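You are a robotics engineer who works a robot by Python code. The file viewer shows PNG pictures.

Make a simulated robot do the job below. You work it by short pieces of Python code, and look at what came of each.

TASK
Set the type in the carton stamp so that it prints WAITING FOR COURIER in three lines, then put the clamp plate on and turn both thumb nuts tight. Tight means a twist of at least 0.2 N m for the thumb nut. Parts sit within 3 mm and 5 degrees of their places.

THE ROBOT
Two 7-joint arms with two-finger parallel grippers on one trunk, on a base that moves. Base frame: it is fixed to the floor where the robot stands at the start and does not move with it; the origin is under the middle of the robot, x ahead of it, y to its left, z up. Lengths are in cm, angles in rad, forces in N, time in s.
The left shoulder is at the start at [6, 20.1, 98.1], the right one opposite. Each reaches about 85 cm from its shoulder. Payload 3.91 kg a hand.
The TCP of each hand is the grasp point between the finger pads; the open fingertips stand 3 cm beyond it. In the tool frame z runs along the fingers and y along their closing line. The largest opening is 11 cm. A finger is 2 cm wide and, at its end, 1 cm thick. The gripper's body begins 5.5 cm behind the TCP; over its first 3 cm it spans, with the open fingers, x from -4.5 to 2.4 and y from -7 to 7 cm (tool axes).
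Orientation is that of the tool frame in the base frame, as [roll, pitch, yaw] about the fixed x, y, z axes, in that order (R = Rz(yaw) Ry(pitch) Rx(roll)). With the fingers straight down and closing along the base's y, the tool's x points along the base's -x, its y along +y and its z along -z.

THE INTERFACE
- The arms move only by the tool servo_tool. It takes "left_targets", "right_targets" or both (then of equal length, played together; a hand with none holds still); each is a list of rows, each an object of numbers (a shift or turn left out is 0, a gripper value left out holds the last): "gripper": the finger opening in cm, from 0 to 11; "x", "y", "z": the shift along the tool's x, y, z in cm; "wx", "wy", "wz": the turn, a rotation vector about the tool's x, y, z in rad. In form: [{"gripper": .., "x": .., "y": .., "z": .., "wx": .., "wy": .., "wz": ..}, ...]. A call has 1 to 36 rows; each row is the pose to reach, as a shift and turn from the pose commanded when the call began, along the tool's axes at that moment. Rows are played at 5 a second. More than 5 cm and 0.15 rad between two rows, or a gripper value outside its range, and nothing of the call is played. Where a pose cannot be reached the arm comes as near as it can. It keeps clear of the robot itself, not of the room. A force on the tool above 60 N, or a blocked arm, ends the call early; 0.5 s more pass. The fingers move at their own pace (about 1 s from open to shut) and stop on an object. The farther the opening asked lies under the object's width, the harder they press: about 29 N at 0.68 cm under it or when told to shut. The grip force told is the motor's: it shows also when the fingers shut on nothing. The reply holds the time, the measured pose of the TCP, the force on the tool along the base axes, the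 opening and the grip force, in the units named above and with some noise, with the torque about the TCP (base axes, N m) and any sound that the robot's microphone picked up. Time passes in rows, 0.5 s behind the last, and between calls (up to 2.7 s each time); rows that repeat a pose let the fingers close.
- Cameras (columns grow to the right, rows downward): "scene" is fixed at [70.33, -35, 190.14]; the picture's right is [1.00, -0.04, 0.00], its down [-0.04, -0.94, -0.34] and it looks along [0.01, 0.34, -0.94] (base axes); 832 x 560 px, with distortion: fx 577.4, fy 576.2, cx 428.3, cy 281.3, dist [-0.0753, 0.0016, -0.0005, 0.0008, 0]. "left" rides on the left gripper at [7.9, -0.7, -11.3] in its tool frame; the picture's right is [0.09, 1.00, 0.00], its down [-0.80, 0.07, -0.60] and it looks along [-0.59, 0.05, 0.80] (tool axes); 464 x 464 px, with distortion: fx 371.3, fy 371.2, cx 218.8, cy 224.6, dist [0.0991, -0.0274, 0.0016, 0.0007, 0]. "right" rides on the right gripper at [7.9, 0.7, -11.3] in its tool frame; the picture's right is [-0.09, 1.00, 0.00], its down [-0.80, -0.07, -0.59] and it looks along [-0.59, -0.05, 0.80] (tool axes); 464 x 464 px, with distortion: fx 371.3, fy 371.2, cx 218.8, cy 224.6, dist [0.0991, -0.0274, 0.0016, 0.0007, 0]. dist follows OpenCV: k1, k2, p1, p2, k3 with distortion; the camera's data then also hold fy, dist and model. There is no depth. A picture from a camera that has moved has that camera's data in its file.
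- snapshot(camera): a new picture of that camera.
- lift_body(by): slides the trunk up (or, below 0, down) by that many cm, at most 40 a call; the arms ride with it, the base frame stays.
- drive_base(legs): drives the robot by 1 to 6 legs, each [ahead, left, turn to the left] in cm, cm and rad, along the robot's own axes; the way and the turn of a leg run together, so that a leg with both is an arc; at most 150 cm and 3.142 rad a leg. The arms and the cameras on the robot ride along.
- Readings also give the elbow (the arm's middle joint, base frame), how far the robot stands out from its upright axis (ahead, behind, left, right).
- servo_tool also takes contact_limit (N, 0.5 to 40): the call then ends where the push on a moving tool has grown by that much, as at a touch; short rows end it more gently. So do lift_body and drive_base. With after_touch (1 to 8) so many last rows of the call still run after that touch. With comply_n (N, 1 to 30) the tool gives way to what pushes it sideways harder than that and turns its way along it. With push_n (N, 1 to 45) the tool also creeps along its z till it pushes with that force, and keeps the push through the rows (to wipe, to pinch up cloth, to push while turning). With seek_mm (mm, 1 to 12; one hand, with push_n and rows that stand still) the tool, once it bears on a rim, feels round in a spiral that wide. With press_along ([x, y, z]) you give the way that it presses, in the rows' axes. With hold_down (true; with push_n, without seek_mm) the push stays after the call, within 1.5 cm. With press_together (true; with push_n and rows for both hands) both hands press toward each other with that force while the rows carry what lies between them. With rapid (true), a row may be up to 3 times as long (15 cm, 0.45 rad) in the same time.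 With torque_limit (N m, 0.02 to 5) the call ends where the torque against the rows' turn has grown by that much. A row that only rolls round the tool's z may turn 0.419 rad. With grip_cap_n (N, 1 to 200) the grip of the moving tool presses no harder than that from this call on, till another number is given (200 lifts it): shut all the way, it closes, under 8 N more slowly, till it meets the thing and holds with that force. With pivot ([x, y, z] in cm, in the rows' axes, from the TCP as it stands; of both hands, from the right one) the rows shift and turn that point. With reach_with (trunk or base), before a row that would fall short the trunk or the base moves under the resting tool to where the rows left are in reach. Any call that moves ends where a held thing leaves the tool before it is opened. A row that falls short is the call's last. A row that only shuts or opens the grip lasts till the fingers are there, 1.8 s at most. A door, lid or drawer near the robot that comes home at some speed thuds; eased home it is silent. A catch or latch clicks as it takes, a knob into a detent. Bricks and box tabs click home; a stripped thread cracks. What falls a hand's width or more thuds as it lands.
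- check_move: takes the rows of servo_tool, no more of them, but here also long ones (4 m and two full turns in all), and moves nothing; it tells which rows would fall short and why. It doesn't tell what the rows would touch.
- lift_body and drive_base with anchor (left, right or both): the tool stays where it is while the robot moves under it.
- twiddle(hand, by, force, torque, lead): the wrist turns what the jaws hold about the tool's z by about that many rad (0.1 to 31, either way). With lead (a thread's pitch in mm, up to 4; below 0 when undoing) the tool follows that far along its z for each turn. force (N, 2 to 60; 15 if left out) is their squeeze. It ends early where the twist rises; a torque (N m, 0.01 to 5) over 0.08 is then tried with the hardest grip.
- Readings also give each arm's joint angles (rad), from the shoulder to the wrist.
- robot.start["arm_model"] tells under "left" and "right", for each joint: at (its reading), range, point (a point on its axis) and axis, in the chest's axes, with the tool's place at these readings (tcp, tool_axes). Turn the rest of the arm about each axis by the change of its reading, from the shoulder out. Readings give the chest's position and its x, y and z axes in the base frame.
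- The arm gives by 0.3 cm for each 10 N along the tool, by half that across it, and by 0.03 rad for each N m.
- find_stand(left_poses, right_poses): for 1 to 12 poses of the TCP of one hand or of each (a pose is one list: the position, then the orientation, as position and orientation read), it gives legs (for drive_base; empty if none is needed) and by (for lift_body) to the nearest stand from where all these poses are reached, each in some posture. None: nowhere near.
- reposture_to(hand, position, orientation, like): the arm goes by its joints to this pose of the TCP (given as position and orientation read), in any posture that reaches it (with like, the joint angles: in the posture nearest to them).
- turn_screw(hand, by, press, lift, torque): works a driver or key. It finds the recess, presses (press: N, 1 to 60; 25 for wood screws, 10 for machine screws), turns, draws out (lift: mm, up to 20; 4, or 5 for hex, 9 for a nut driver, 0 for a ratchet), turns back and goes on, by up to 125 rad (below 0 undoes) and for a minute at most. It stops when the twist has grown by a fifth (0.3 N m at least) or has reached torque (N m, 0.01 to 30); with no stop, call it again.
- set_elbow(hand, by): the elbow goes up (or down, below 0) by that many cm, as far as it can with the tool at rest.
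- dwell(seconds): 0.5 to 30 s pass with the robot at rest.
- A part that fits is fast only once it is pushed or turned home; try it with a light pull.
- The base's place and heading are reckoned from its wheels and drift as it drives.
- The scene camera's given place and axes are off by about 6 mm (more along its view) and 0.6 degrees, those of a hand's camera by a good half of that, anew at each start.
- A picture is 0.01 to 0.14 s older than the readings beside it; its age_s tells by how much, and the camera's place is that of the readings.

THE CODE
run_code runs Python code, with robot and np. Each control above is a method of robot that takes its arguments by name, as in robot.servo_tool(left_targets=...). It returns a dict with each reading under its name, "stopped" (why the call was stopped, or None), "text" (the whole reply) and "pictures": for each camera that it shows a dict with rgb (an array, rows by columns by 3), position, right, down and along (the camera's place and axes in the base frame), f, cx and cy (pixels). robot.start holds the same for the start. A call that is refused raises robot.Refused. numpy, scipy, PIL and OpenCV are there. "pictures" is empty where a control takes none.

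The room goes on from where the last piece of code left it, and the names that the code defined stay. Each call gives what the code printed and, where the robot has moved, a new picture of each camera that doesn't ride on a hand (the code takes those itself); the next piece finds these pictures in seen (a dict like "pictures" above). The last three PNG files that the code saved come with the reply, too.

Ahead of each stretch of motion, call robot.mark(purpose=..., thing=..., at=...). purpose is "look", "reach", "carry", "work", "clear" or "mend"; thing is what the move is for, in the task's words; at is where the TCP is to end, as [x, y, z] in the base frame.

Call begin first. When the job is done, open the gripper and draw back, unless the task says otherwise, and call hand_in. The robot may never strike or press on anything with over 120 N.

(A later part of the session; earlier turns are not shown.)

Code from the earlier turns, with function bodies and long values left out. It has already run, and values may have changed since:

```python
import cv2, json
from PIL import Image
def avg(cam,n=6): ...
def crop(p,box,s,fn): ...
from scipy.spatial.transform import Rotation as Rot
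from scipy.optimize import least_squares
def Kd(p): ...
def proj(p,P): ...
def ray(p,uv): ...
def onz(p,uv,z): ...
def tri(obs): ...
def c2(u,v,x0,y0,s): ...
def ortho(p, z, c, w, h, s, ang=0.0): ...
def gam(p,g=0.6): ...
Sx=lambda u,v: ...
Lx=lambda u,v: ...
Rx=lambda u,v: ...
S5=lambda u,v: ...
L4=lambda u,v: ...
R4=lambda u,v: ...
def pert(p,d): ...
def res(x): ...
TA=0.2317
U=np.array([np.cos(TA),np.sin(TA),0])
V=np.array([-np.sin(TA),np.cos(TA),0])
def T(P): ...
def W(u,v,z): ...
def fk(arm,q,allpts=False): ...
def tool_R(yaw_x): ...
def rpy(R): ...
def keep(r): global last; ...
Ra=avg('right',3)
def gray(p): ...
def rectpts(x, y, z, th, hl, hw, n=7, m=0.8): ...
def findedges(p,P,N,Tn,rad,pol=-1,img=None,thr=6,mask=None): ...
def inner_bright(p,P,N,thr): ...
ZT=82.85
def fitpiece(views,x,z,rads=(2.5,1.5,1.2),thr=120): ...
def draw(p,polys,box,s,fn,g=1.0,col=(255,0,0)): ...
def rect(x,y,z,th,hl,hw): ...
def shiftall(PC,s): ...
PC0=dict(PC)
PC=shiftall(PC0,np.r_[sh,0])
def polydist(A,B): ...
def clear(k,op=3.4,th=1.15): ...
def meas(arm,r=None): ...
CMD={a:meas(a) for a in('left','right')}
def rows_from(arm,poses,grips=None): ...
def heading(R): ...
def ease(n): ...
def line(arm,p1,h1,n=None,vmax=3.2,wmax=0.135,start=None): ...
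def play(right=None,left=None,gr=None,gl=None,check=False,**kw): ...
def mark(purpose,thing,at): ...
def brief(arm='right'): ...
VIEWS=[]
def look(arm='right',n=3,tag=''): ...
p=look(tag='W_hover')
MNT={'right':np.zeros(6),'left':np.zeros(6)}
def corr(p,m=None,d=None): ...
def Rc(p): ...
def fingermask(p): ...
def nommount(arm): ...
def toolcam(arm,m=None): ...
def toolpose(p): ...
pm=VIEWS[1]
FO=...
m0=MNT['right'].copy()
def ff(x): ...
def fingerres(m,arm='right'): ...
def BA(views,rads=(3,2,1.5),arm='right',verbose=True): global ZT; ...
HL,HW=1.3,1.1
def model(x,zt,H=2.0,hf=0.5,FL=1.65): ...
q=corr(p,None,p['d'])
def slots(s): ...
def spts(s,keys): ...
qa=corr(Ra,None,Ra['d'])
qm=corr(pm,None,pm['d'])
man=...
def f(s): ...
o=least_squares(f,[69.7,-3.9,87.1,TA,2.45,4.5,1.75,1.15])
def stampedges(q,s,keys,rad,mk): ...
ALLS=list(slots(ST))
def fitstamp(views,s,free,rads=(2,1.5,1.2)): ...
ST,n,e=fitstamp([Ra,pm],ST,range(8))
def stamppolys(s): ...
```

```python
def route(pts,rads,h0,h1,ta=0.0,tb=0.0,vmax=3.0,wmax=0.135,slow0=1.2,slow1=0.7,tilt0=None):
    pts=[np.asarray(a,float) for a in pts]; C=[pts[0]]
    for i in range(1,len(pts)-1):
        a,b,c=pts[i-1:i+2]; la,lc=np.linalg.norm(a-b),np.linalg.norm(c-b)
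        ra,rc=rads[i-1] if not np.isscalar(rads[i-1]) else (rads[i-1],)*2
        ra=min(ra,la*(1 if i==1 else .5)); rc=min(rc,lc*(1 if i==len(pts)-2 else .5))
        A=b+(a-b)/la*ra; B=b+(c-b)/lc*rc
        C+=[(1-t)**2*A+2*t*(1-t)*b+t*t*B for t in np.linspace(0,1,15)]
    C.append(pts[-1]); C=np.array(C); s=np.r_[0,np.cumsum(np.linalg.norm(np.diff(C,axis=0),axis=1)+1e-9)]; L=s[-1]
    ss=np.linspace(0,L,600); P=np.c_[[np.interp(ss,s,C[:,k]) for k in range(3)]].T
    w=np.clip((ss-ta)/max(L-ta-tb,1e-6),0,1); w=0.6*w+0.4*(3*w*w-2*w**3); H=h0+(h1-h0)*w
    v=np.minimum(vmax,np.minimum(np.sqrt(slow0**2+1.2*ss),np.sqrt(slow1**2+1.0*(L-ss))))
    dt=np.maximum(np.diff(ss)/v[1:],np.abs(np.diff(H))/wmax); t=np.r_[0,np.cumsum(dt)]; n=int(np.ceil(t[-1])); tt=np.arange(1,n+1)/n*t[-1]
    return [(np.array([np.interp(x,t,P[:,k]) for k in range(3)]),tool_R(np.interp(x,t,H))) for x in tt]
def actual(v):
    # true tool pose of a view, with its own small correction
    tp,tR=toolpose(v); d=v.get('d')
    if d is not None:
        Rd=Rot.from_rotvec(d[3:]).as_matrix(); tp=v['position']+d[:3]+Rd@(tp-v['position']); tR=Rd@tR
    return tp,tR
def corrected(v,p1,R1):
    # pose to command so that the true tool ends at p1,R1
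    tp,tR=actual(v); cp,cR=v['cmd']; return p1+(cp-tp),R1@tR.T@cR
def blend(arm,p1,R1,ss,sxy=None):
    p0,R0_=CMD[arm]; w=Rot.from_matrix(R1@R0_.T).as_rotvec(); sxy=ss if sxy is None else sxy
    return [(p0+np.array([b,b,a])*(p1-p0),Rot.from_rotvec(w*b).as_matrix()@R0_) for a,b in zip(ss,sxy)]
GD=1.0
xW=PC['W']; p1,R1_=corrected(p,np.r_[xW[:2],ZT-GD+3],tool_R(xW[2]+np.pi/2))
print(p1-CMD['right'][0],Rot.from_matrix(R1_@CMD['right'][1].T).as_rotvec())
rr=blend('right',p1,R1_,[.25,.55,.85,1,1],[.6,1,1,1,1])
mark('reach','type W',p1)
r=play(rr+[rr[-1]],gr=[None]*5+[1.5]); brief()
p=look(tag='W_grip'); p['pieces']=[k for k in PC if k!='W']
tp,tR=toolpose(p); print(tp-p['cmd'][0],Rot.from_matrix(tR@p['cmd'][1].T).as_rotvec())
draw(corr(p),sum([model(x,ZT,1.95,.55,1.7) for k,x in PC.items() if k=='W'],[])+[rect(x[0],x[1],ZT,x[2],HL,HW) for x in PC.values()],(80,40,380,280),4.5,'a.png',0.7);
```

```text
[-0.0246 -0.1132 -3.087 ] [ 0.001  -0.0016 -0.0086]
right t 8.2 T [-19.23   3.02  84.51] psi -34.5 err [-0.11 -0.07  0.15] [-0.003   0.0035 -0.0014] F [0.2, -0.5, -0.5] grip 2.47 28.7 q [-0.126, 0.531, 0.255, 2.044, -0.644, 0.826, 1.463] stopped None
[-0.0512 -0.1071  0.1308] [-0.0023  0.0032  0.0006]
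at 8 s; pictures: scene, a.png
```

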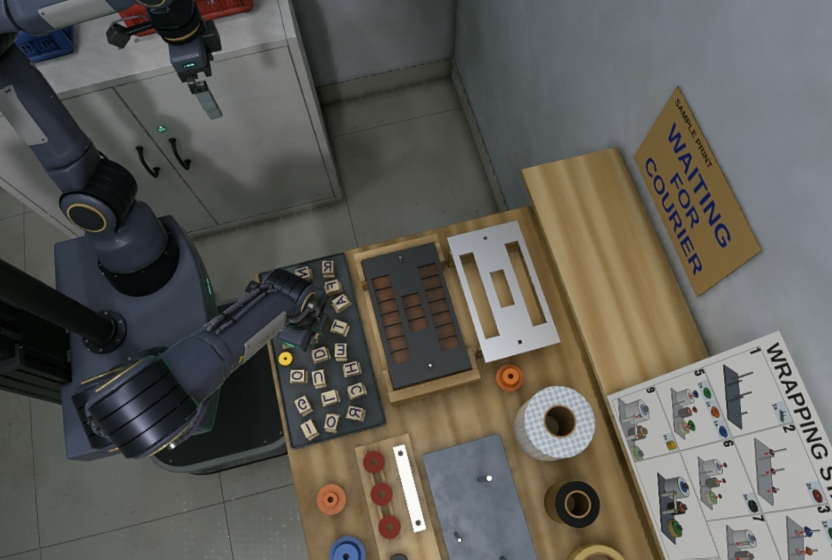

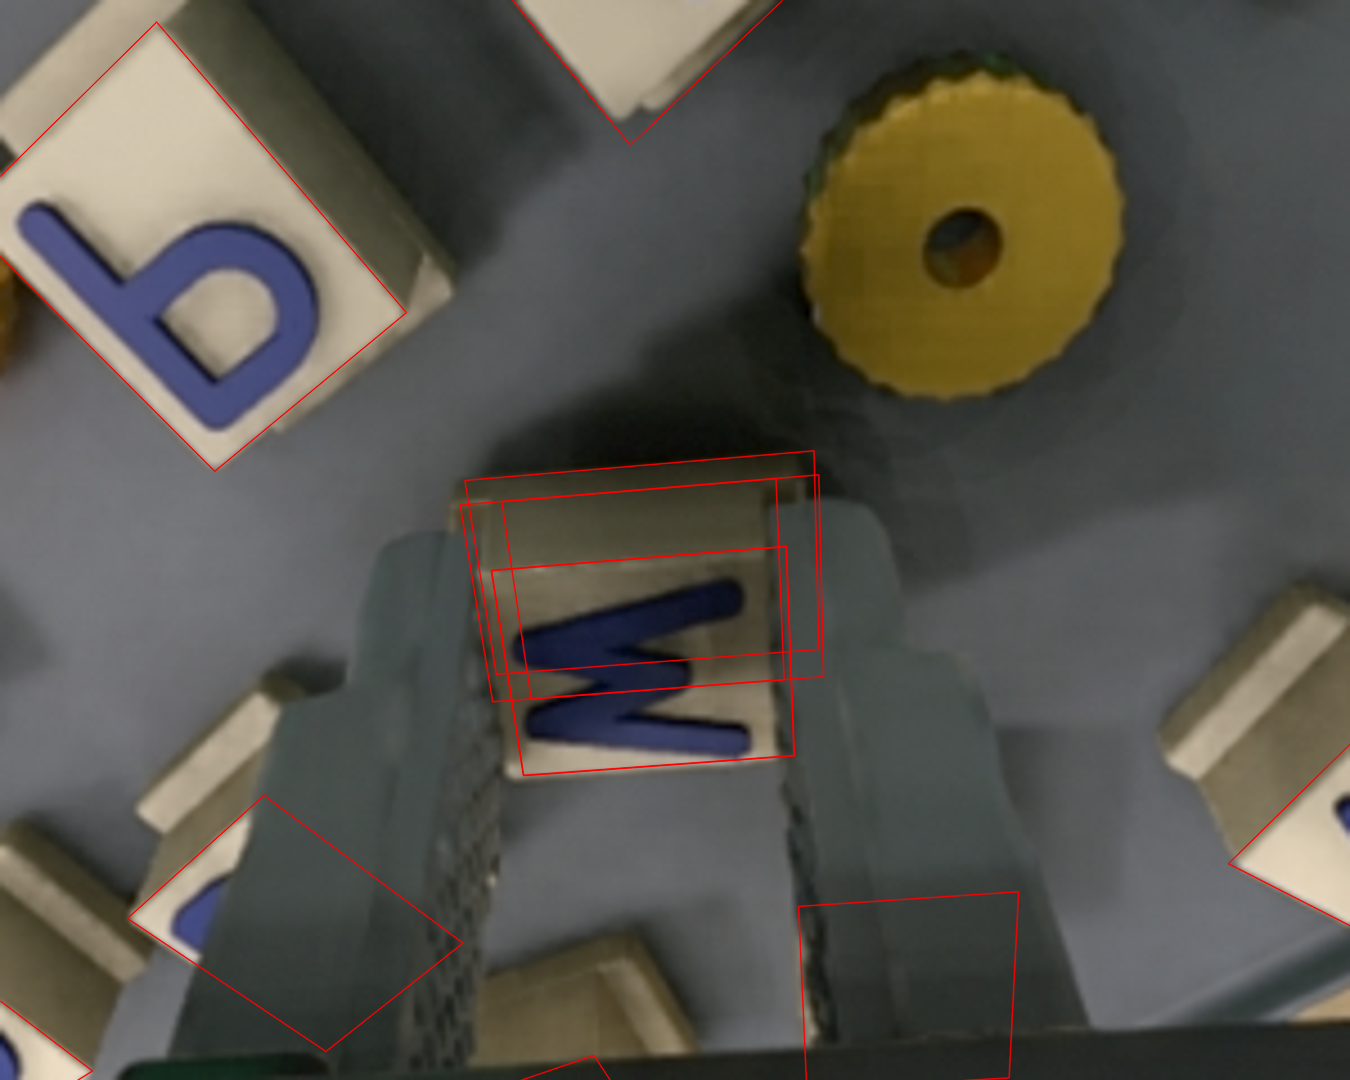

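```python
def carry_path(dst,h1,zhover,zc=94.6):
    p0,R0_=CMD['right']; h0=heading(R0_)
    a=np.r_[p0[:2],zc+0.8]; b=np.r_[dst[:2],zc+0.8]; c=np.r_[dst[:2],zhover]
    gap=-9.5-T(p0)[0,0]   # room before the cradle
    return route([p0,a,b,c],[(min(8.0,2.5+0.6*gap),8.0),(6.0,zc+0.8-zhover-0.5)],h0,h1,ta=2.8,tb=1.0)
sl=slots(ST); hP=ST[3]+np.pi/2
rr=carry_path(sl[(0,0)],hP,92.55); print(len(rr)); print(np.c_[T(np.array([a for a,b in rr])),[np.degrees(heading(b)-TA-np.pi) for a,b in rr]].round(1))
mark('carry','type W',rr[-1][0])
r=play(rr); brief()
p=look(tag='W_over'); p['pieces']=[]
tp,tR=toolpose(p); print(tp-p['cmd'][0],Rot.from_matrix(tR@p['cmd'][1].T).as_rotvec())
draw(corr(p),stamppolys(ST),(0,0,464,300),3,'a.png',0.7);
```

```text
15
[[-19.1   3.1  85.8 -34.4]
 [-19.1   3.   87.9 -35.2]
 [-18.8   2.9  90.5 -38.5]
 [-17.6   2.4  93.  -43.1]
 [-15.4   1.5  94.7 -48.4]
 [-12.8   0.4  95.4 -54.1]
 [-10.1  -0.8  95.4 -60.1]
 [ -7.4  -1.9  95.4 -66.1]
 [ -4.7  -3.   95.4 -72.1]
 [ -2.   -4.2  95.4 -77.7]
 [  0.6  -5.2  95.4 -82.5]
 [  2.7  -6.1  95.1 -86. ]
 [  4.3  -6.8  94.5 -88.4]
 [  5.1  -7.1  93.4 -89.9]
 [  5.1  -7.2  92.6 -89.9]]
right t 11.8 T [ 4.99 -7.23 92.83] psi -90.0 err [-0.11 -0.1   0.28] [-0.0008 -0.0008 -0.0031] F [-0.8, 0.0, -0.1] grip 2.47 28.7 q [-0.047, 0.871, 0.073, 0.929, -0.414, 1.393, 1.752] stopped None
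[-0.1851 -0.0958  0.2617] [-0.0029  0.0013 -0.0024]
at 12 s; pictures: scene, a.png
```

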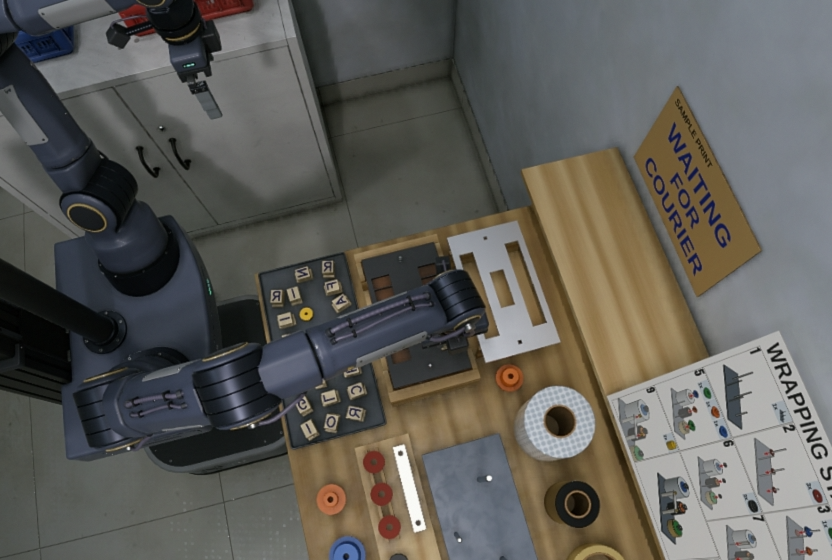

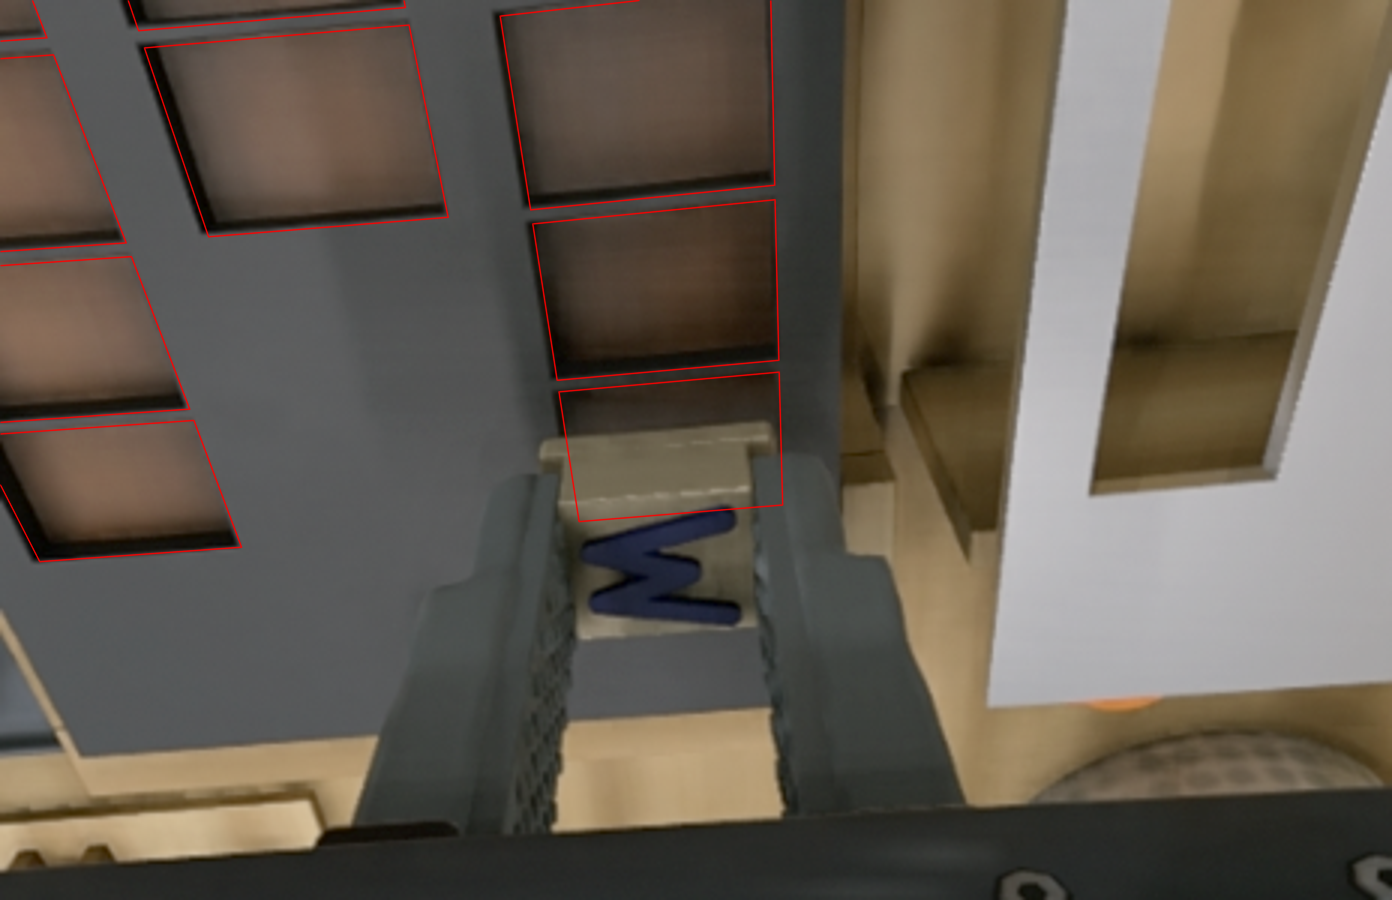

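```python
def heldmask(v,ztop,pad=0.15):
    m=np.zeros((464,464),np.uint8); tc=toolcam(v['arm'])
    P=[(sx*(1.1+pad+.1),sy*(1.7+pad),z) for sx in(1,-1) for sy in(1,-1) for z in(ztop-.2,ztop+2.05)]
    cv2.fillConvexPoly(m,cv2.convexHull(proj(tc,P).round().astype(np.int32)),1); return m>0
pg=[v for v in VIEWS if v['tag']=='W_grip'][0]
p['occ']=heldmask(p,2.0)
s1,n,e=fitstamp([p],ST,[0,1,2,3],rads=(3,2,1.2)); print(s1,n,e)
s2,n,e=fitstamp([p],s1,[0,1,2,3,6,7]); print(s2,n,e)
s3,n,e=fitstamp([Ra,pm,p],s2,range(8)); print(s3,n,e)
tp,tR=toolpose(pg); zt=tp[2]-ZT; print('zt',zt)
tc=toolcam('right'); tc['rgb']=p['rgb']
def heldpolys(x,y,th,zt,H=1.95,hf=0.5,FL=1.7):
    return [rect(x,y,zt,th+np.pi/2,1.3,1.1),rect(x,y,zt+H-hf,th+np.pi/2,FL,1.1),rect(x,y,zt+H,th+np.pi/2,FL,1.1)]
a=draw(tc,heldpolys(0,0,0,zt),(165,110,275,225),10,None,0.7)
b=draw(tc,[],(165,110,275,225),10,None,0.7)
Image.fromarray(a).save('a.png');Image.fromarray(b).save('b.png')
```

```text
[69.8735 -4.0035 87.4985  0.235   2.4647  4.5895  1.7089  1.1397] 65 0.3820954258520462
[69.8612 -4.0056 87.5065  0.2348  2.4647  4.5895  1.7311  1.1348] 65 0.23163633110969953
[69.8614 -4.0309 87.4815  0.2348  2.4571  4.5852  1.722   1.1357] 311 0.33702404809594155
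zt 2.000874649452058
at 12 s; pictures: a.png, b.png
```

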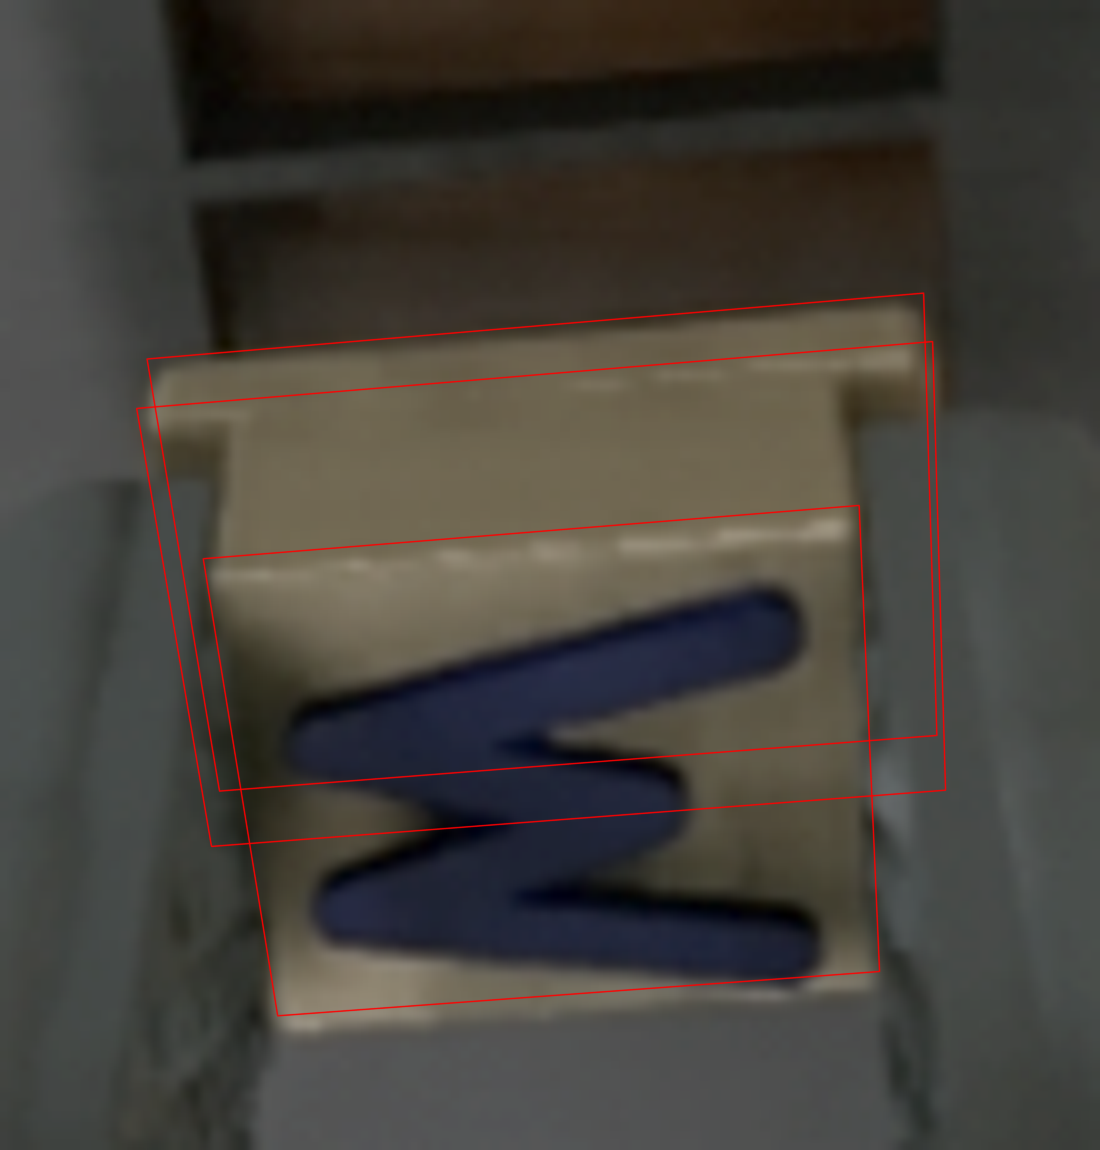

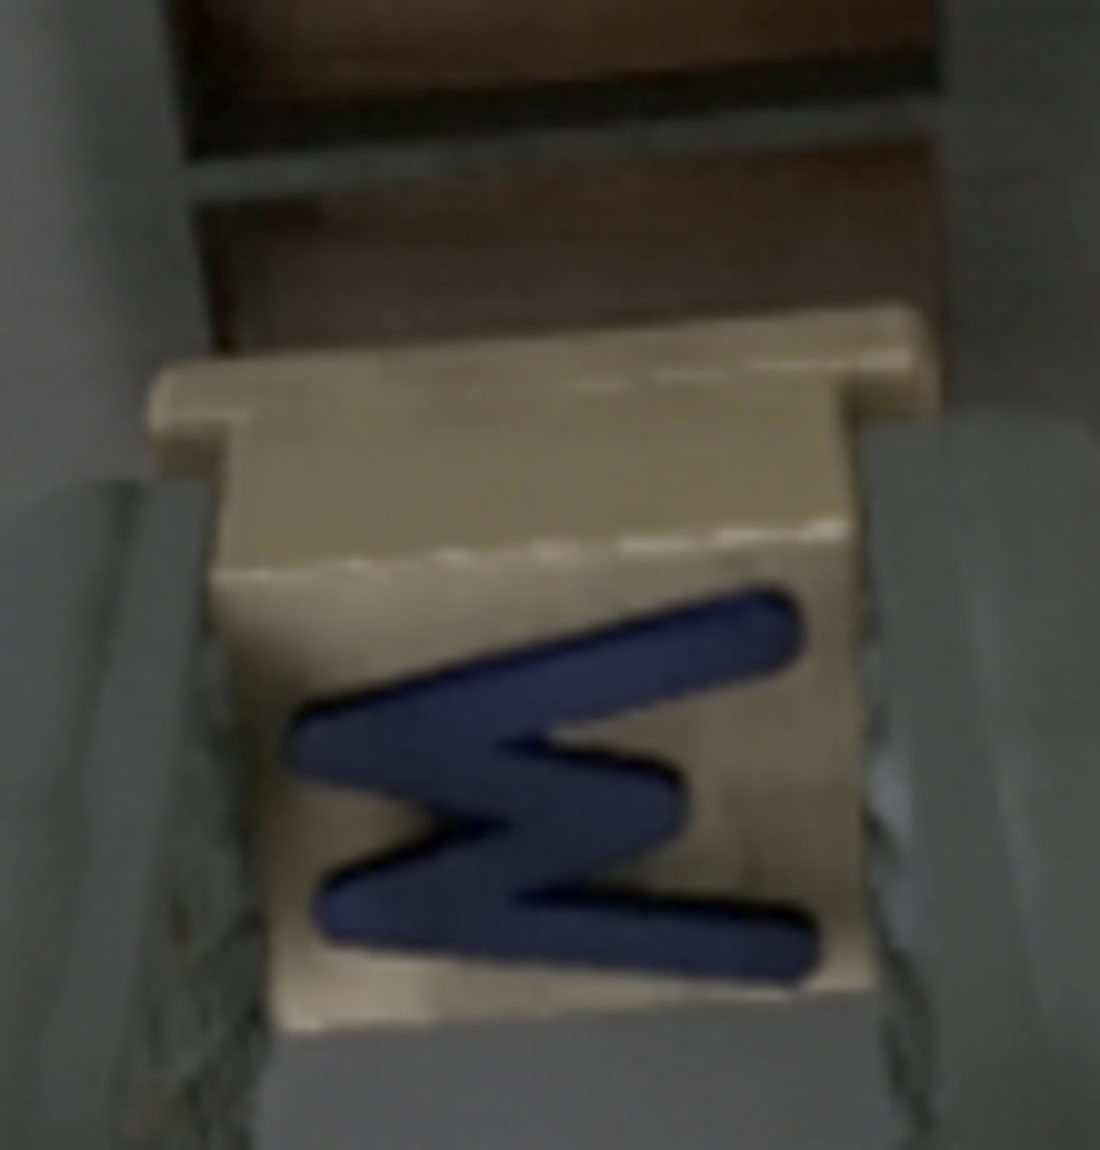

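```python
ST=s3.copy(); ST[4]=2.46; ST[5]=4.59; ST[6]=1.73; ST[7]=1.137
PH=1.97; PF=1.67; PHF=0.5
def heldpts(h,zt):
    x,y,th=h; R=Rot.from_rotvec([0,0,th]).as_matrix()
    t=np.linspace(-1,1,11); b=0.015
    P=[(1.1-b,1.4*a,zt+PH-b) for a in t]+[(-1.1+b,1.05*a,zt+b) for a in t]
    N=[(1,0,0)]*11+[(-1,0,0)]*11; Tn=[(0,1,0)]*22
    for s in(1,-1):
        for z in np.linspace(zt+PH-PHF+.02,zt+PH-0.15,4): P.append((1.1,s*PF,z)); N.append((0,s,0)); Tn.append((0,0,1))
    return np.array(P)@R.T+[x,y,0],np.array(N,float)@R.T,np.array(Tn,float)@R.T
def fitheld(v,zt,h=(0,0,0),rads=(4,2,1.5)):
    tc=toolcam(v['arm']); tc['rgb']=v['rgb']; h=np.array(h,float); rgb=v['rgb'].astype(float); img=rgb[...,0]*.6+rgb[...,1]*.6-rgb[...,2]*.2
    for rad in rads:
        P,N,Tn=heldpts(h,zt); e,n,ok,w=findedges(tc,P,N,Tn,rad,img=img,thr=5)
        f=lambda h:np.r_[((proj(tc,heldpts(h,zt)[0])-e)*n).sum(1)[ok],h[1]/0.1,h[2]/0.02]
        o=least_squares(f,h,loss='cauchy',f_scale=0.5); h=o.x
    r=((proj(tc,heldpts(h,zt)[0])-e)*n).sum(1); r[~ok]=np.nan
    return h,np.array([np.nanmedian(r[a:b]) if ok[a:b].any() else np.nan for a,b in((0,11),(11,22),(22,26),(26,30))]),ok.sum()
h,rs,n=fitheld(p,zt); print(h,rs,n)
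def insert_target(v,s,key,h,zt,zbottom):
    # true tool pose that puts the held block's foot over the pocket, its bottom at zbottom
    tp,tR=actual(v); hd=heading(tR); side=np.sign(np.sin(hd-s[3])); R1=tool_R(s[3]+side*np.pi/2+h[2])
    c=slots(s)[key]; return np.r_[c,zbottom]-R1@np.array([h[0],h[1],zt+PH]),R1
def footerr(v,s,key,h,zt):
    tp,tR=actual(v); b=tp+tR@np.array([h[0],h[1],zt+PH]); d=b-np.r_[slots(s)[key],s[2]]
    yaw=(heading(tR)-h[2]-s[3])%np.pi-np.pi/2
    return np.array([d@U,d@V,d[2],yaw]),Rot.from_matrix(tR@tool_R(heading(tR)).T).as_rotvec()[:2]
sv,n,e=fitstamp([p],ST,[0,1,2,3]); print(sv,n,e); print(footerr(p,sv,(0,0),h,zt))
p1,R1_=corrected(p,*insert_target(p,sv,(0,0),h,zt,sv[2]+0.3)); print(p1-CMD['right'][0])
rr=blend('right',p1,R1_,[.4,.8,1],[.7,1,1])
mark('carry','type W',p1)
r=play(rr); brief()
p=look(tag='W_over2'); p['pieces']=[]; p['occ']=heldmask(p,zt)
tp,tR=toolpose(p); print(tp-p['cmd'][0],Rot.from_matrix(tR@p['cmd'][1].T).as_rotvec())
h,rs,n=fitheld(p,zt); print(h,rs,n)
sv,n,e=fitstamp([p],sv,[0,1,2,3]); print(sv,n,e); print(footerr(p,sv,(0,0),h,zt))
draw(corr(p),stamppolys(sv),(140,40,300,230),6,'a.png',0.7);
```

```text
[-0.0413  0.0058 -0.    ] [-0.1923 -1.2979  0.1545  0.1069] 28
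[69.8644 -4.0094 87.5146  0.2352  2.46    4.59    1.73    1.137 ] 65 0.2506833601482125
(array([-0.175 , -0.1607,  1.3264, -0.0033]), array([-0.0029,  0.0013]))
[ 0.1283  0.1849 -1.0262]
right t 12.7 T [ 5.24 -7.13 91.72] psi -89.5 err [-0.02 -0.14  0.2 ] [-0.004   0.0016  0.0026] F [-0.5, 0.1, -1.0] grip 2.47 28.8 q [-0.042, 0.888, 0.072, 0.93, -0.415, 1.374, 1.745] stopped None
[ 0.0062 -0.1527  0.2785] [-0.0035  0.0033  0.0043]
[-0.0377  0.0011  0.0005] [-0.1899 -1.402   1.4654  0.1068] 27
[69.9387 -4.0068 87.5827  0.2362  2.46    4.59    1.73    1.137 ] 60 0.2422971221822876
(array([ 0.0801, -0.0863,  0.2487,  0.0052]), array([-0.0006,  0.002 ]))
at 13 s; pictures: scene, a.png
```

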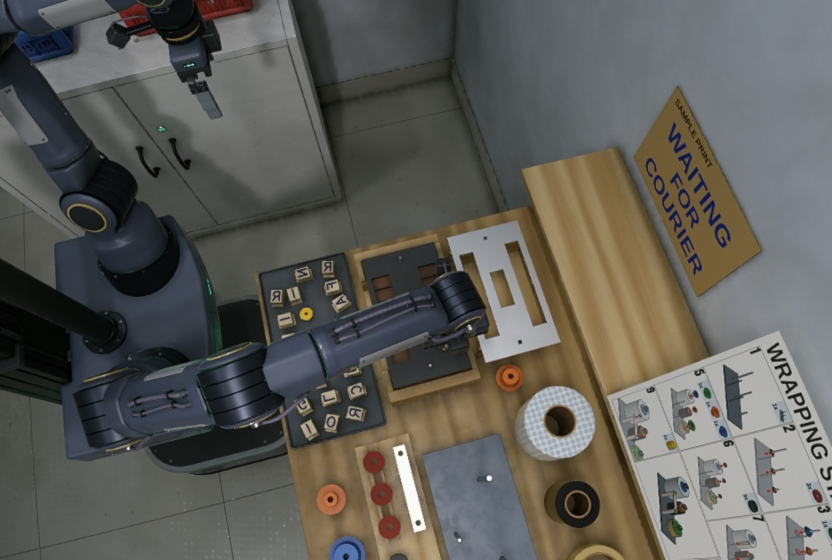

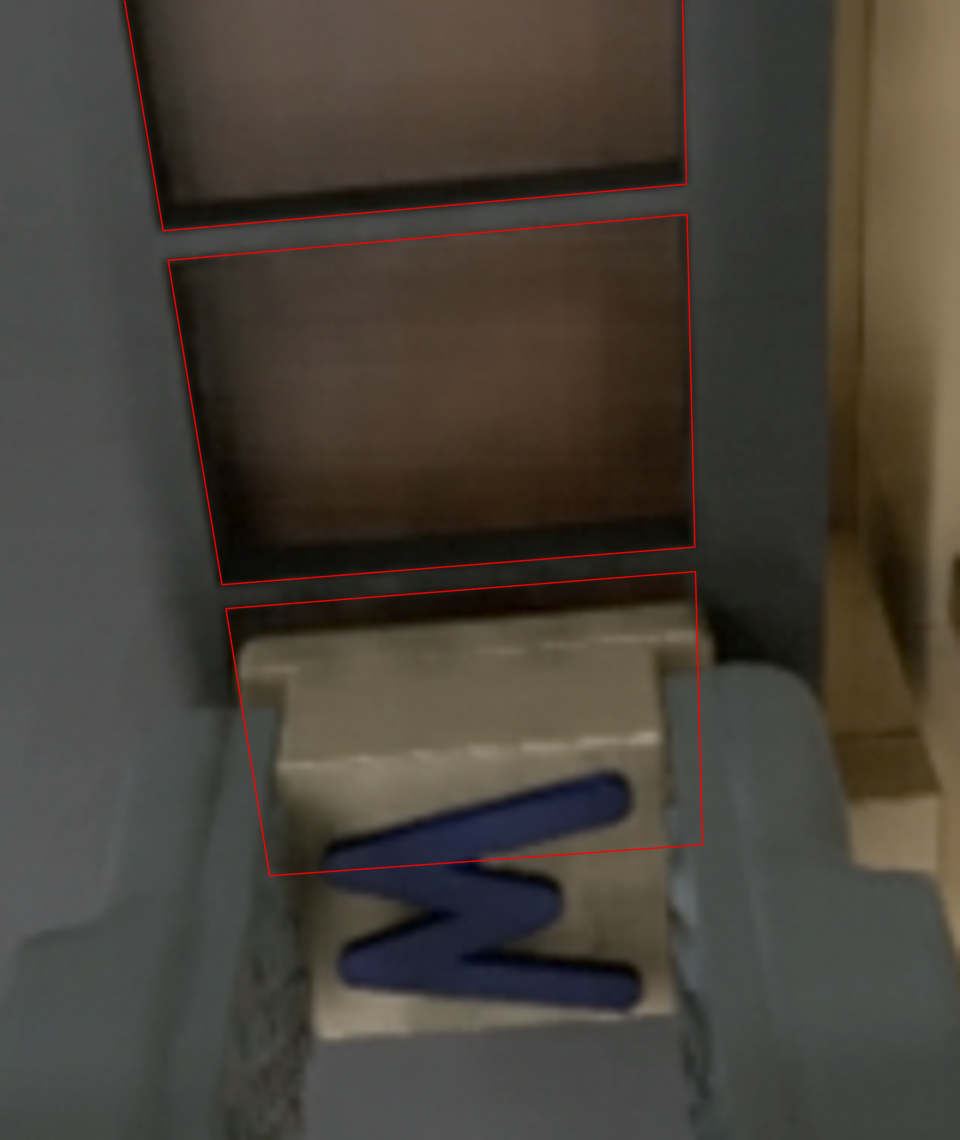

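```python
r=keep(robot.dwell(seconds=0.6)); brief()
p=look(tag='W_over3'); p['pieces']=[]; p['occ']=heldmask(p,zt)
tp,tR=toolpose(p); print(tp-p['cmd'][0],Rot.from_matrix(tR@p['cmd'][1].T).as_rotvec())
h,rs,n=fitheld(p,zt); print(h,rs,n)
sv,n,e=fitstamp([p],sv,[0,1,2,3]); print(sv,n,e); print(footerr(p,sv,(0,0),h,zt))
print(r['text'])
d=p['rgb'].astype(float)-VIEWS[-2]['rgb']; Image.fromarray(np.clip(128+4*d,0,255).astype(np.uint8)[:300]).resize((928,600)).save('a.png')
```

```text
right t 13.3 T [ 5.23 -7.13 91.73] psi -89.5 err [-0.03 -0.14  0.21] [-0.004   0.0016  0.0026] F [-0.3, 0.4, -0.1] grip 2.47 29.1 q [-0.042, 0.888, 0.072, 0.93, -0.415, 1.374, 1.745] stopped None
[-0.012  -0.1433  0.2891] [-0.0036  0.0032  0.0044]
[-0.0384 -0.0016  0.0003] [-0.2021 -1.365   1.0389  0.1628] 28
[69.9361 -4.0003 87.5843  0.2354  2.46    4.59    1.73    1.137 ] 60 0.20810537080170916
(array([ 0.0689, -0.0772,  0.2576,  0.0062]), array([-0.0006,  0.0019]))
clock: 13.3
left_position: [37.2, 28.18, 116.15]
left_orientation: [-3.142, -0.001, -2.908]
left_force: [0.5, -0.5, 0.5]
left_mean force: [-0.14, -0.12, 0.0]
left_torque: [0.02, -0.01, 0.01]
left_grip_width: 11.01
left_finger_force: 0.0
left_joint angles: [-0.286, -0.07, 0.01, 1.501, -0.344, 1.805, 0.234]
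left_elbow: [6.74, 27.96, 129.7]
right_position: [76.19, -10.12, 91.73]
right_orientation: [-3.141, 0.001, 1.811]
right_force: [-0.3, 0.4, -0.1]
right_mean force: [0.09, -0.08, 0.0]
right_torque: [-0.03, 0.0, 0.04]
right_grip_width: 2.47
right_finger_force: 29.1
right_joint angles: [-0.042, 0.888, 0.072, 0.93, -0.415, 1.374, 1.745]
right_elbow: [48.2, -22.48, 118.23]
trunk travel left (down, up): [-42.5, 16.5]
robot x, y, heading: [10.66, -4.21, 0.233]
stands out: [68.1, 28.7, 39.3, 33.2]
chest position: [10.65, -4.07, 97.98]
chest axes: [[0.9728, 0.2317, -0.0019], [-0.2317, 0.9728, -0.0002], [0.0018, 0.0006, 1.0]]
at 13 s; pictures: scene, a.png
```

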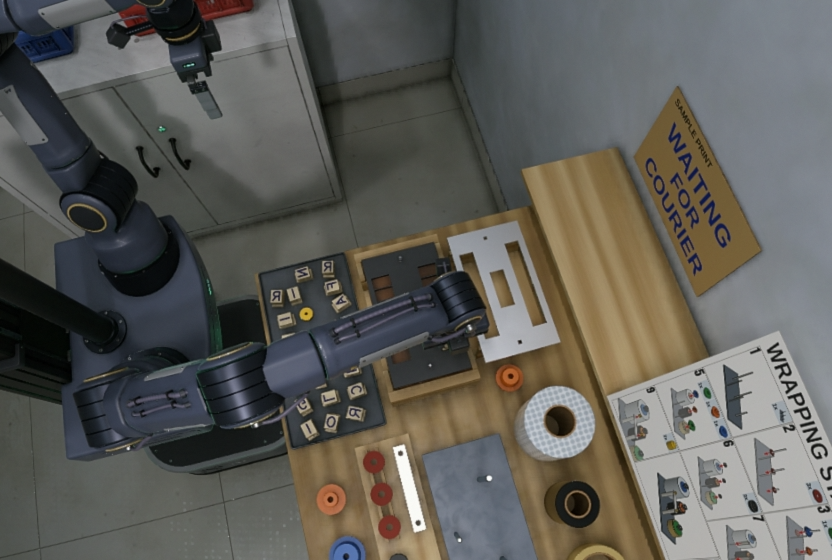

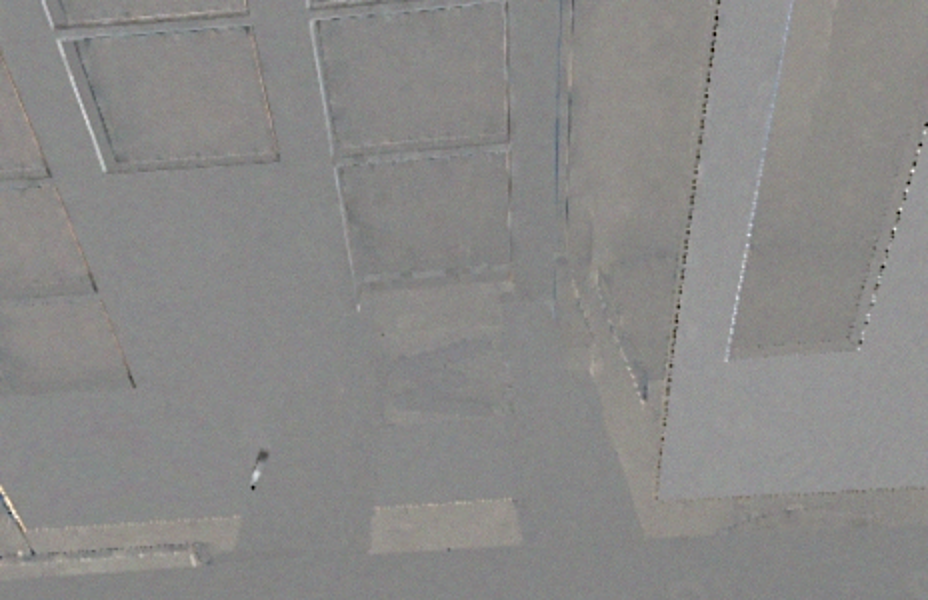

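```python
def lower(v,sv,key,h,zt,depth=0.7,lim=3.0,step=0.17):
    z0=footerr(v,sv,key,h,zt)[0][2]
    zs=[]; z=z0
    while z>0.45: z=max(0.3,z-0.45); zs.append(z)
    if not zs: z=min(z0,0.18); zs.append(z)
    n=int(np.ceil((z+depth)/step)); zs+=list(np.linspace(z,-depth,n+1)[1:])
    rr=[corrected(v,*insert_target(v,sv,key,h,zt,sv[2]+z)) for z in zs]
    return rr
def relook(tag,key,zt,sv,h0=(0,0,0),empty=None,occ=None):
    p=look(tag=tag); p['pieces']=[]; p['occ']=heldmask(p,zt)
    if empty is not None: p['empty']=empty
    if occ is not None: p['occ']=p['occ']|occ(p)
    h,rs,n=fitheld(p,zt,h0); sv,m,e=fitstamp([p],sv,[0,1,2,3],rads=(3,2,1.2)); fe=footerr(p,sv,key,h,zt)
    print(tag,'held',h.round(3),rs.round(1),'stamp',sv[:4].round(3),m,round(e,2),'foot',fe[0].round(3),fe[1].round(4)); return p,h,sv,fe[0]
rr=lower(p,sv,(0,0),h,zt); print(len(rr))
mark('carry','type W',rr[-1][0])
r=play(rr,contact_limit=3.0); brief(); print(r['right_torque'])
p,h,sv,fe=relook('W_in',(0,0),zt,sv,h)
draw(corr(p),stamppolys(sv),(140,40,300,230),6,'a.png',0.7);
```

```text
7
right t 15.6 T [ 5.14 -7.07 90.73] psi -89.9 err [0. 0. 0.] [0. 0. 0.] F [-0.9, -0.6, 0.5] grip 2.47 28.7 q [-0.037, 0.888, 0.07, 0.96, -0.414, 1.337, 1.758] stopped stopped in row 7 (right hand): the force on the tool changed by as much as was asked; the commanded pose now lies on the row's line, as far along as the tool got
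[-0.07, 0.02, -0.03]
W_in held [-0.106 -0.038  0.   ] [-0.6 -0.2  0.3  1.3] stamp [70.033 -4.046 87.632  0.235] 53 0.19 foot [-0.042 -0.073 -0.699 -0.002] [ 0.0024 -0.0029]
at 16 s; pictures: scene, a.png
```

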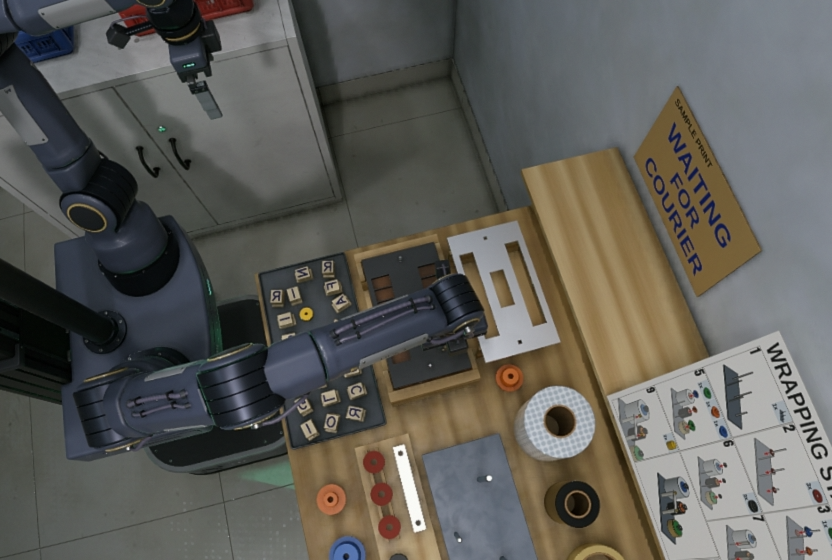

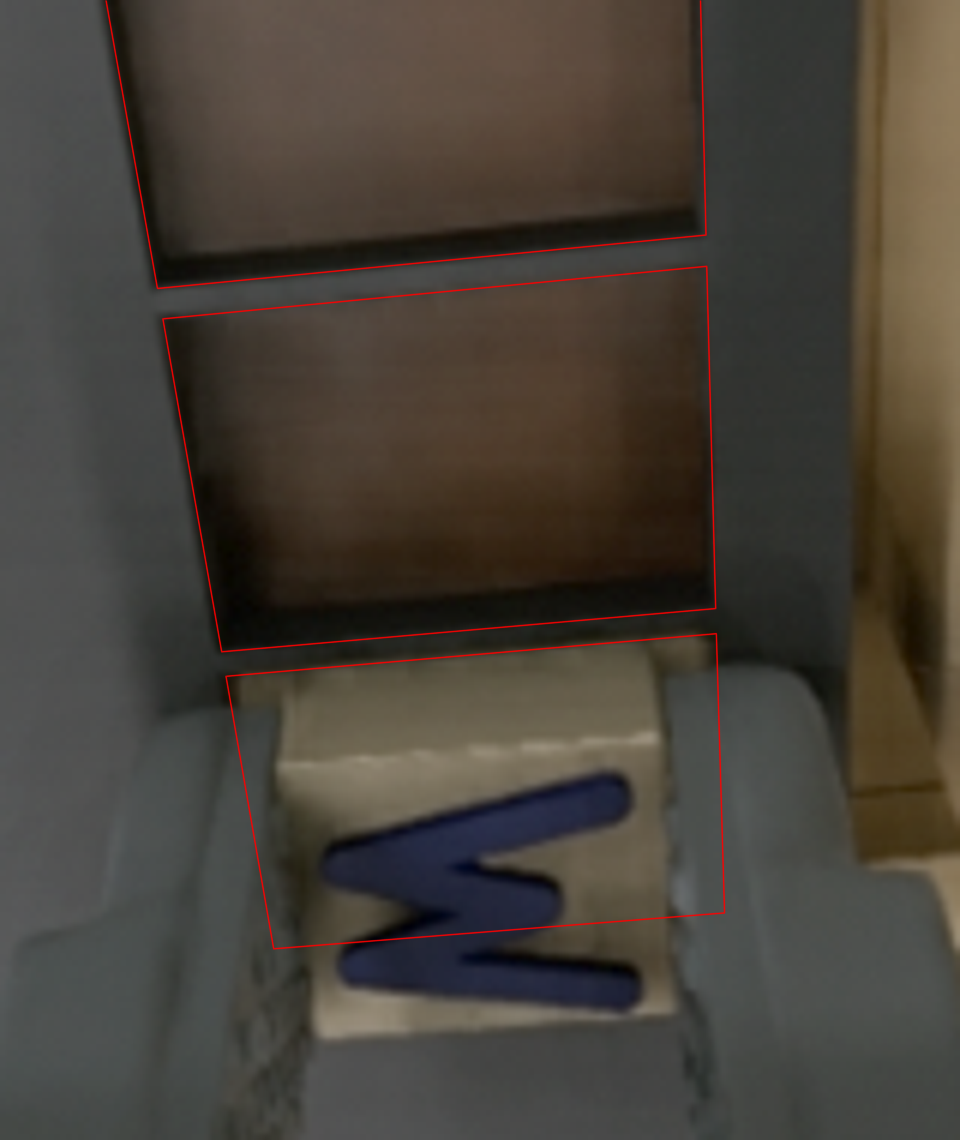

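```python
import inspect
SLOT={'W':(0,0)}
xW=PC['W'].copy()
trayviews=lambda:[v for v in VIEWS if v['arm']=='right' and v.get('pieces')]
def resetfrom0(ks,good=('F','A','T','H','C','U','L','O2','R2','P','O1','G','I3')):
    A=np.array([PC0[k][:2] for k in good]); B=np.array([PC[k][:2] for k in good])
    Mx,_=cv2.estimateAffinePartial2D(A,B,method=cv2.LMEDS)
    for k in PC:
        y=Mx[:,:2]@PC0[k][:2]+Mx[:,2]; print(k,(PC[k][:2]-y).round(2),round(PC[k][2]-PC0[k][2],3),end=' | ')
        if k in ks: PC[k]=np.r_[y,PC0[k][2]]
resetfrom0(['I2','I1','R3','N','E'])
PC['E'][2]=TA+np.radians(77)
BA(trayviews(),rads=(2.5,2,1.5))
resetfrom0([])
ims=[]
for v in trayviews()[:4]:
    ims.append(draw(corr(v,None,v['d']),[rect(x[0],x[1],ZT,x[2],HL,HW) for x in PC.values()],(0,0,464,290),1.8,None,0.8))
Image.fromarray(np.vstack([np.hstack(ims[:2]),np.hstack(ims[2:4])])).save('a.png')
```

```text
R1 [0.05 0.01] 0.003 | F [0.03 0.01] -0.001 | A [-0.    0.02] 0.002 | T [ 0.08 -0.08] 0.007 | E [-0.02 -0.  ] 0.007 | H [-0.01  0.01] -0.003 | C [-0.01  0.02] 0.013 | R2 [-0. -0.] -0.005 | N [ 0.06 -0.  ] -0.011 | W [-0.01 -0.01] 0.007 | D [0.01 0.02] 0.018 | U [ 0.01 -0.08] -0.005 | L [0.01 0.01] 0.0 | O2 [-0.01 -0.01] 0.028 | I1 [0.08 0.23] 0.0 | R3 [0.11 0.24] 0.0 | I2 [0.15 0.04] 0.005 | P [-0.02 -0.01] 0.013 | O1 [ 0.   -0.02] 0.006 | G [-0.    0.03] -0.008 | I3 [0.01 0.03] -0.003 | mount [ 0.0296  0.104   0.0927 -0.0048  0.0048  0.0014] sd [0.028  0.0245 0.0444 0.0012 0.0016 0.0018] ZT [82.515  -0.0064 -0.0064] [0.051  0.0016 0.0016] rms 0.41562363577799594 1129 [  7.7773   0.7277 -11.2775]
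start [ 0.0157 -0.0272 -0.0174 -0.0017 -0.0005 -0.    ]
W_mid [ 0.0124  0.0064 -0.0081  0.0009 -0.      0.001 ]
W_hover [-0.0401  0.0456  0.0628  0.0009  0.0001 -0.0014]
W_grip [ 0.0118 -0.0253 -0.0373 -0.0004  0.0002  0.0002]
R1 [0.03 0.03] 0.003 | F [0.01 0.02] -0.002 | A [-0.02  0.03] 0.004 | T [ 0.07 -0.07] 0.006 | E [-0.03  0.01] 0.007 | H [-0.01  0.02] -0.002 | C [-0.01  0.02] 0.013 | R2 [0. 0.] -0.005 | N [0.03 0.01] -0.011 | W [-0.03 -0.  ] 0.007 | D [-0.    0.02] 0.019 | U [ 0.01 -0.08] -0.005 | L [0.   0.01] 0.001 | O2 [-0.   -0.01] 0.029 | I1 [-0.03  0.07] -0.032 | R3 [-0.03  0.01] 0.0 | I2 [-0.04 -0.  ] 0.004 | P [-0.04 -0.01] 0.011 | O1 [-0.01 -0.02] 0.008 | G [-0.01  0.04] -0.009 | I3 [0.01 0.03] -0.002 |
at 16 s; pictures: a.png
```

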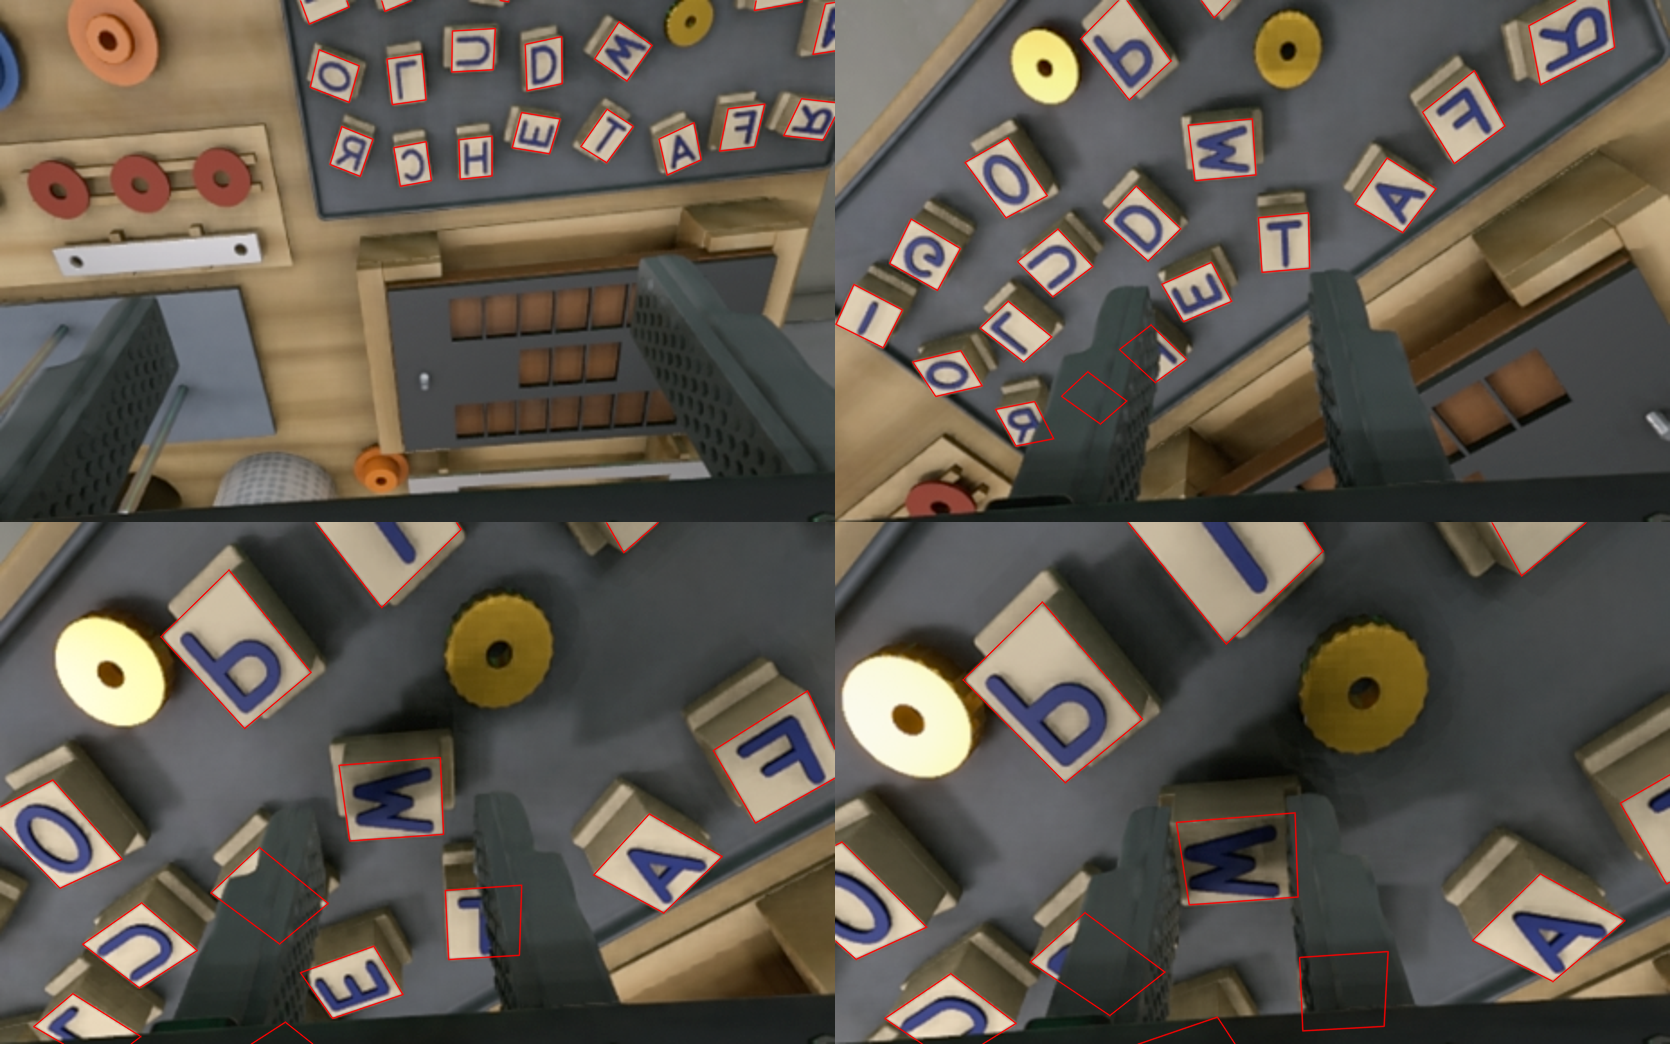

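```python
tc=toolcam('right')
def onx(uv,x):
    v=ray(tc,uv)[0]; return tc['position']+v*(x-tc['position'][0])/v[0]
for uv in [(792,458),(868,462),(892,548),(935,553),(960,625),(1030,798),(520,478),(455,490),(427,582),(382,596),(295,805)]:
    print(uv,onx(c2(*uv,0,0,3),0.95).round(2))
qa=corr(Ra,None,Ra['d']); qm=corr(pm,None,pm['d'])
X,e=tri([(qa,c2(1090,592,150,0,4.5)),(qm,c2(1118,478,0,0,3))]); print('cradle corner',T(X),e)
X,e=tri([(qa,c2(1028,520,150,0,4.5)),(qm,c2(1063,398,0,0,3))]); print('cradle foot',T(X),e)
print('cradle',T(onz(qa,[c2(218,675,150,0,4.5),c2(428,658,150,0,4.5),c2(1345,572,150,0,4.5)],86.2)))
print('stamp',T(np.r_[ST[:3]]),T(onz(qa,[c2(297,730,150,0,4.5),c2(1262,640,150,0,4.5),c2(335,1128,150,0,4.5)],87.5)))
for k in('A','F','C','R2','T'): print(k,T(np.r_[PC[k][:2],0])[0,:2])
```

```text
(792, 458) [0.95 1.89 2.88]
(868, 462) [0.95 2.88 2.56]
(892, 548) [0.95 2.83 0.27]
(935, 553) [0.95 3.29 0.07]
(960, 625) [ 0.95  3.26 -1.43]
(1030, 798) [ 0.95  3.27 -4.1 ]
(520, 478) [ 0.95 -1.9   2.96]
(455, 490) [ 0.95 -2.78  2.74]
(427, 582) [ 0.95 -2.76  0.31]
(382, 596) [ 0.95 -3.26  0.06]
(295, 805) [ 0.95 -3.32 -3.57]
cradle corner [[-7.7747  9.1302 85.3839]] [array([-0. , -0.1]), array([0.2, 0.1])]
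cradle foot [[-7.8643  9.1724 80.3471]] [array([0.2, 0.5]), array([-0.7, -0.5])]
cradle [[ -8.0043 -14.6825  86.2   ]
 [ -7.9868  -8.7995  86.2   ]
 [ -7.9881  15.0961  86.2   ]]
stamp [[ 0.4708  0.2476 87.4815]] [[ -6.7719 -12.563   87.5   ]
 [ -6.9101  12.7935  87.5   ]
 [  7.7066 -12.6893  87.5   ]]
A [-12.849   7.517]
F [-13.7686  11.1648]
C [-13.7053 -10.3022]
R2 [-14.8856 -14.4115]
T [-14.2072   2.6286]
at 16 s; pictures: none, as the robot has not moved
```

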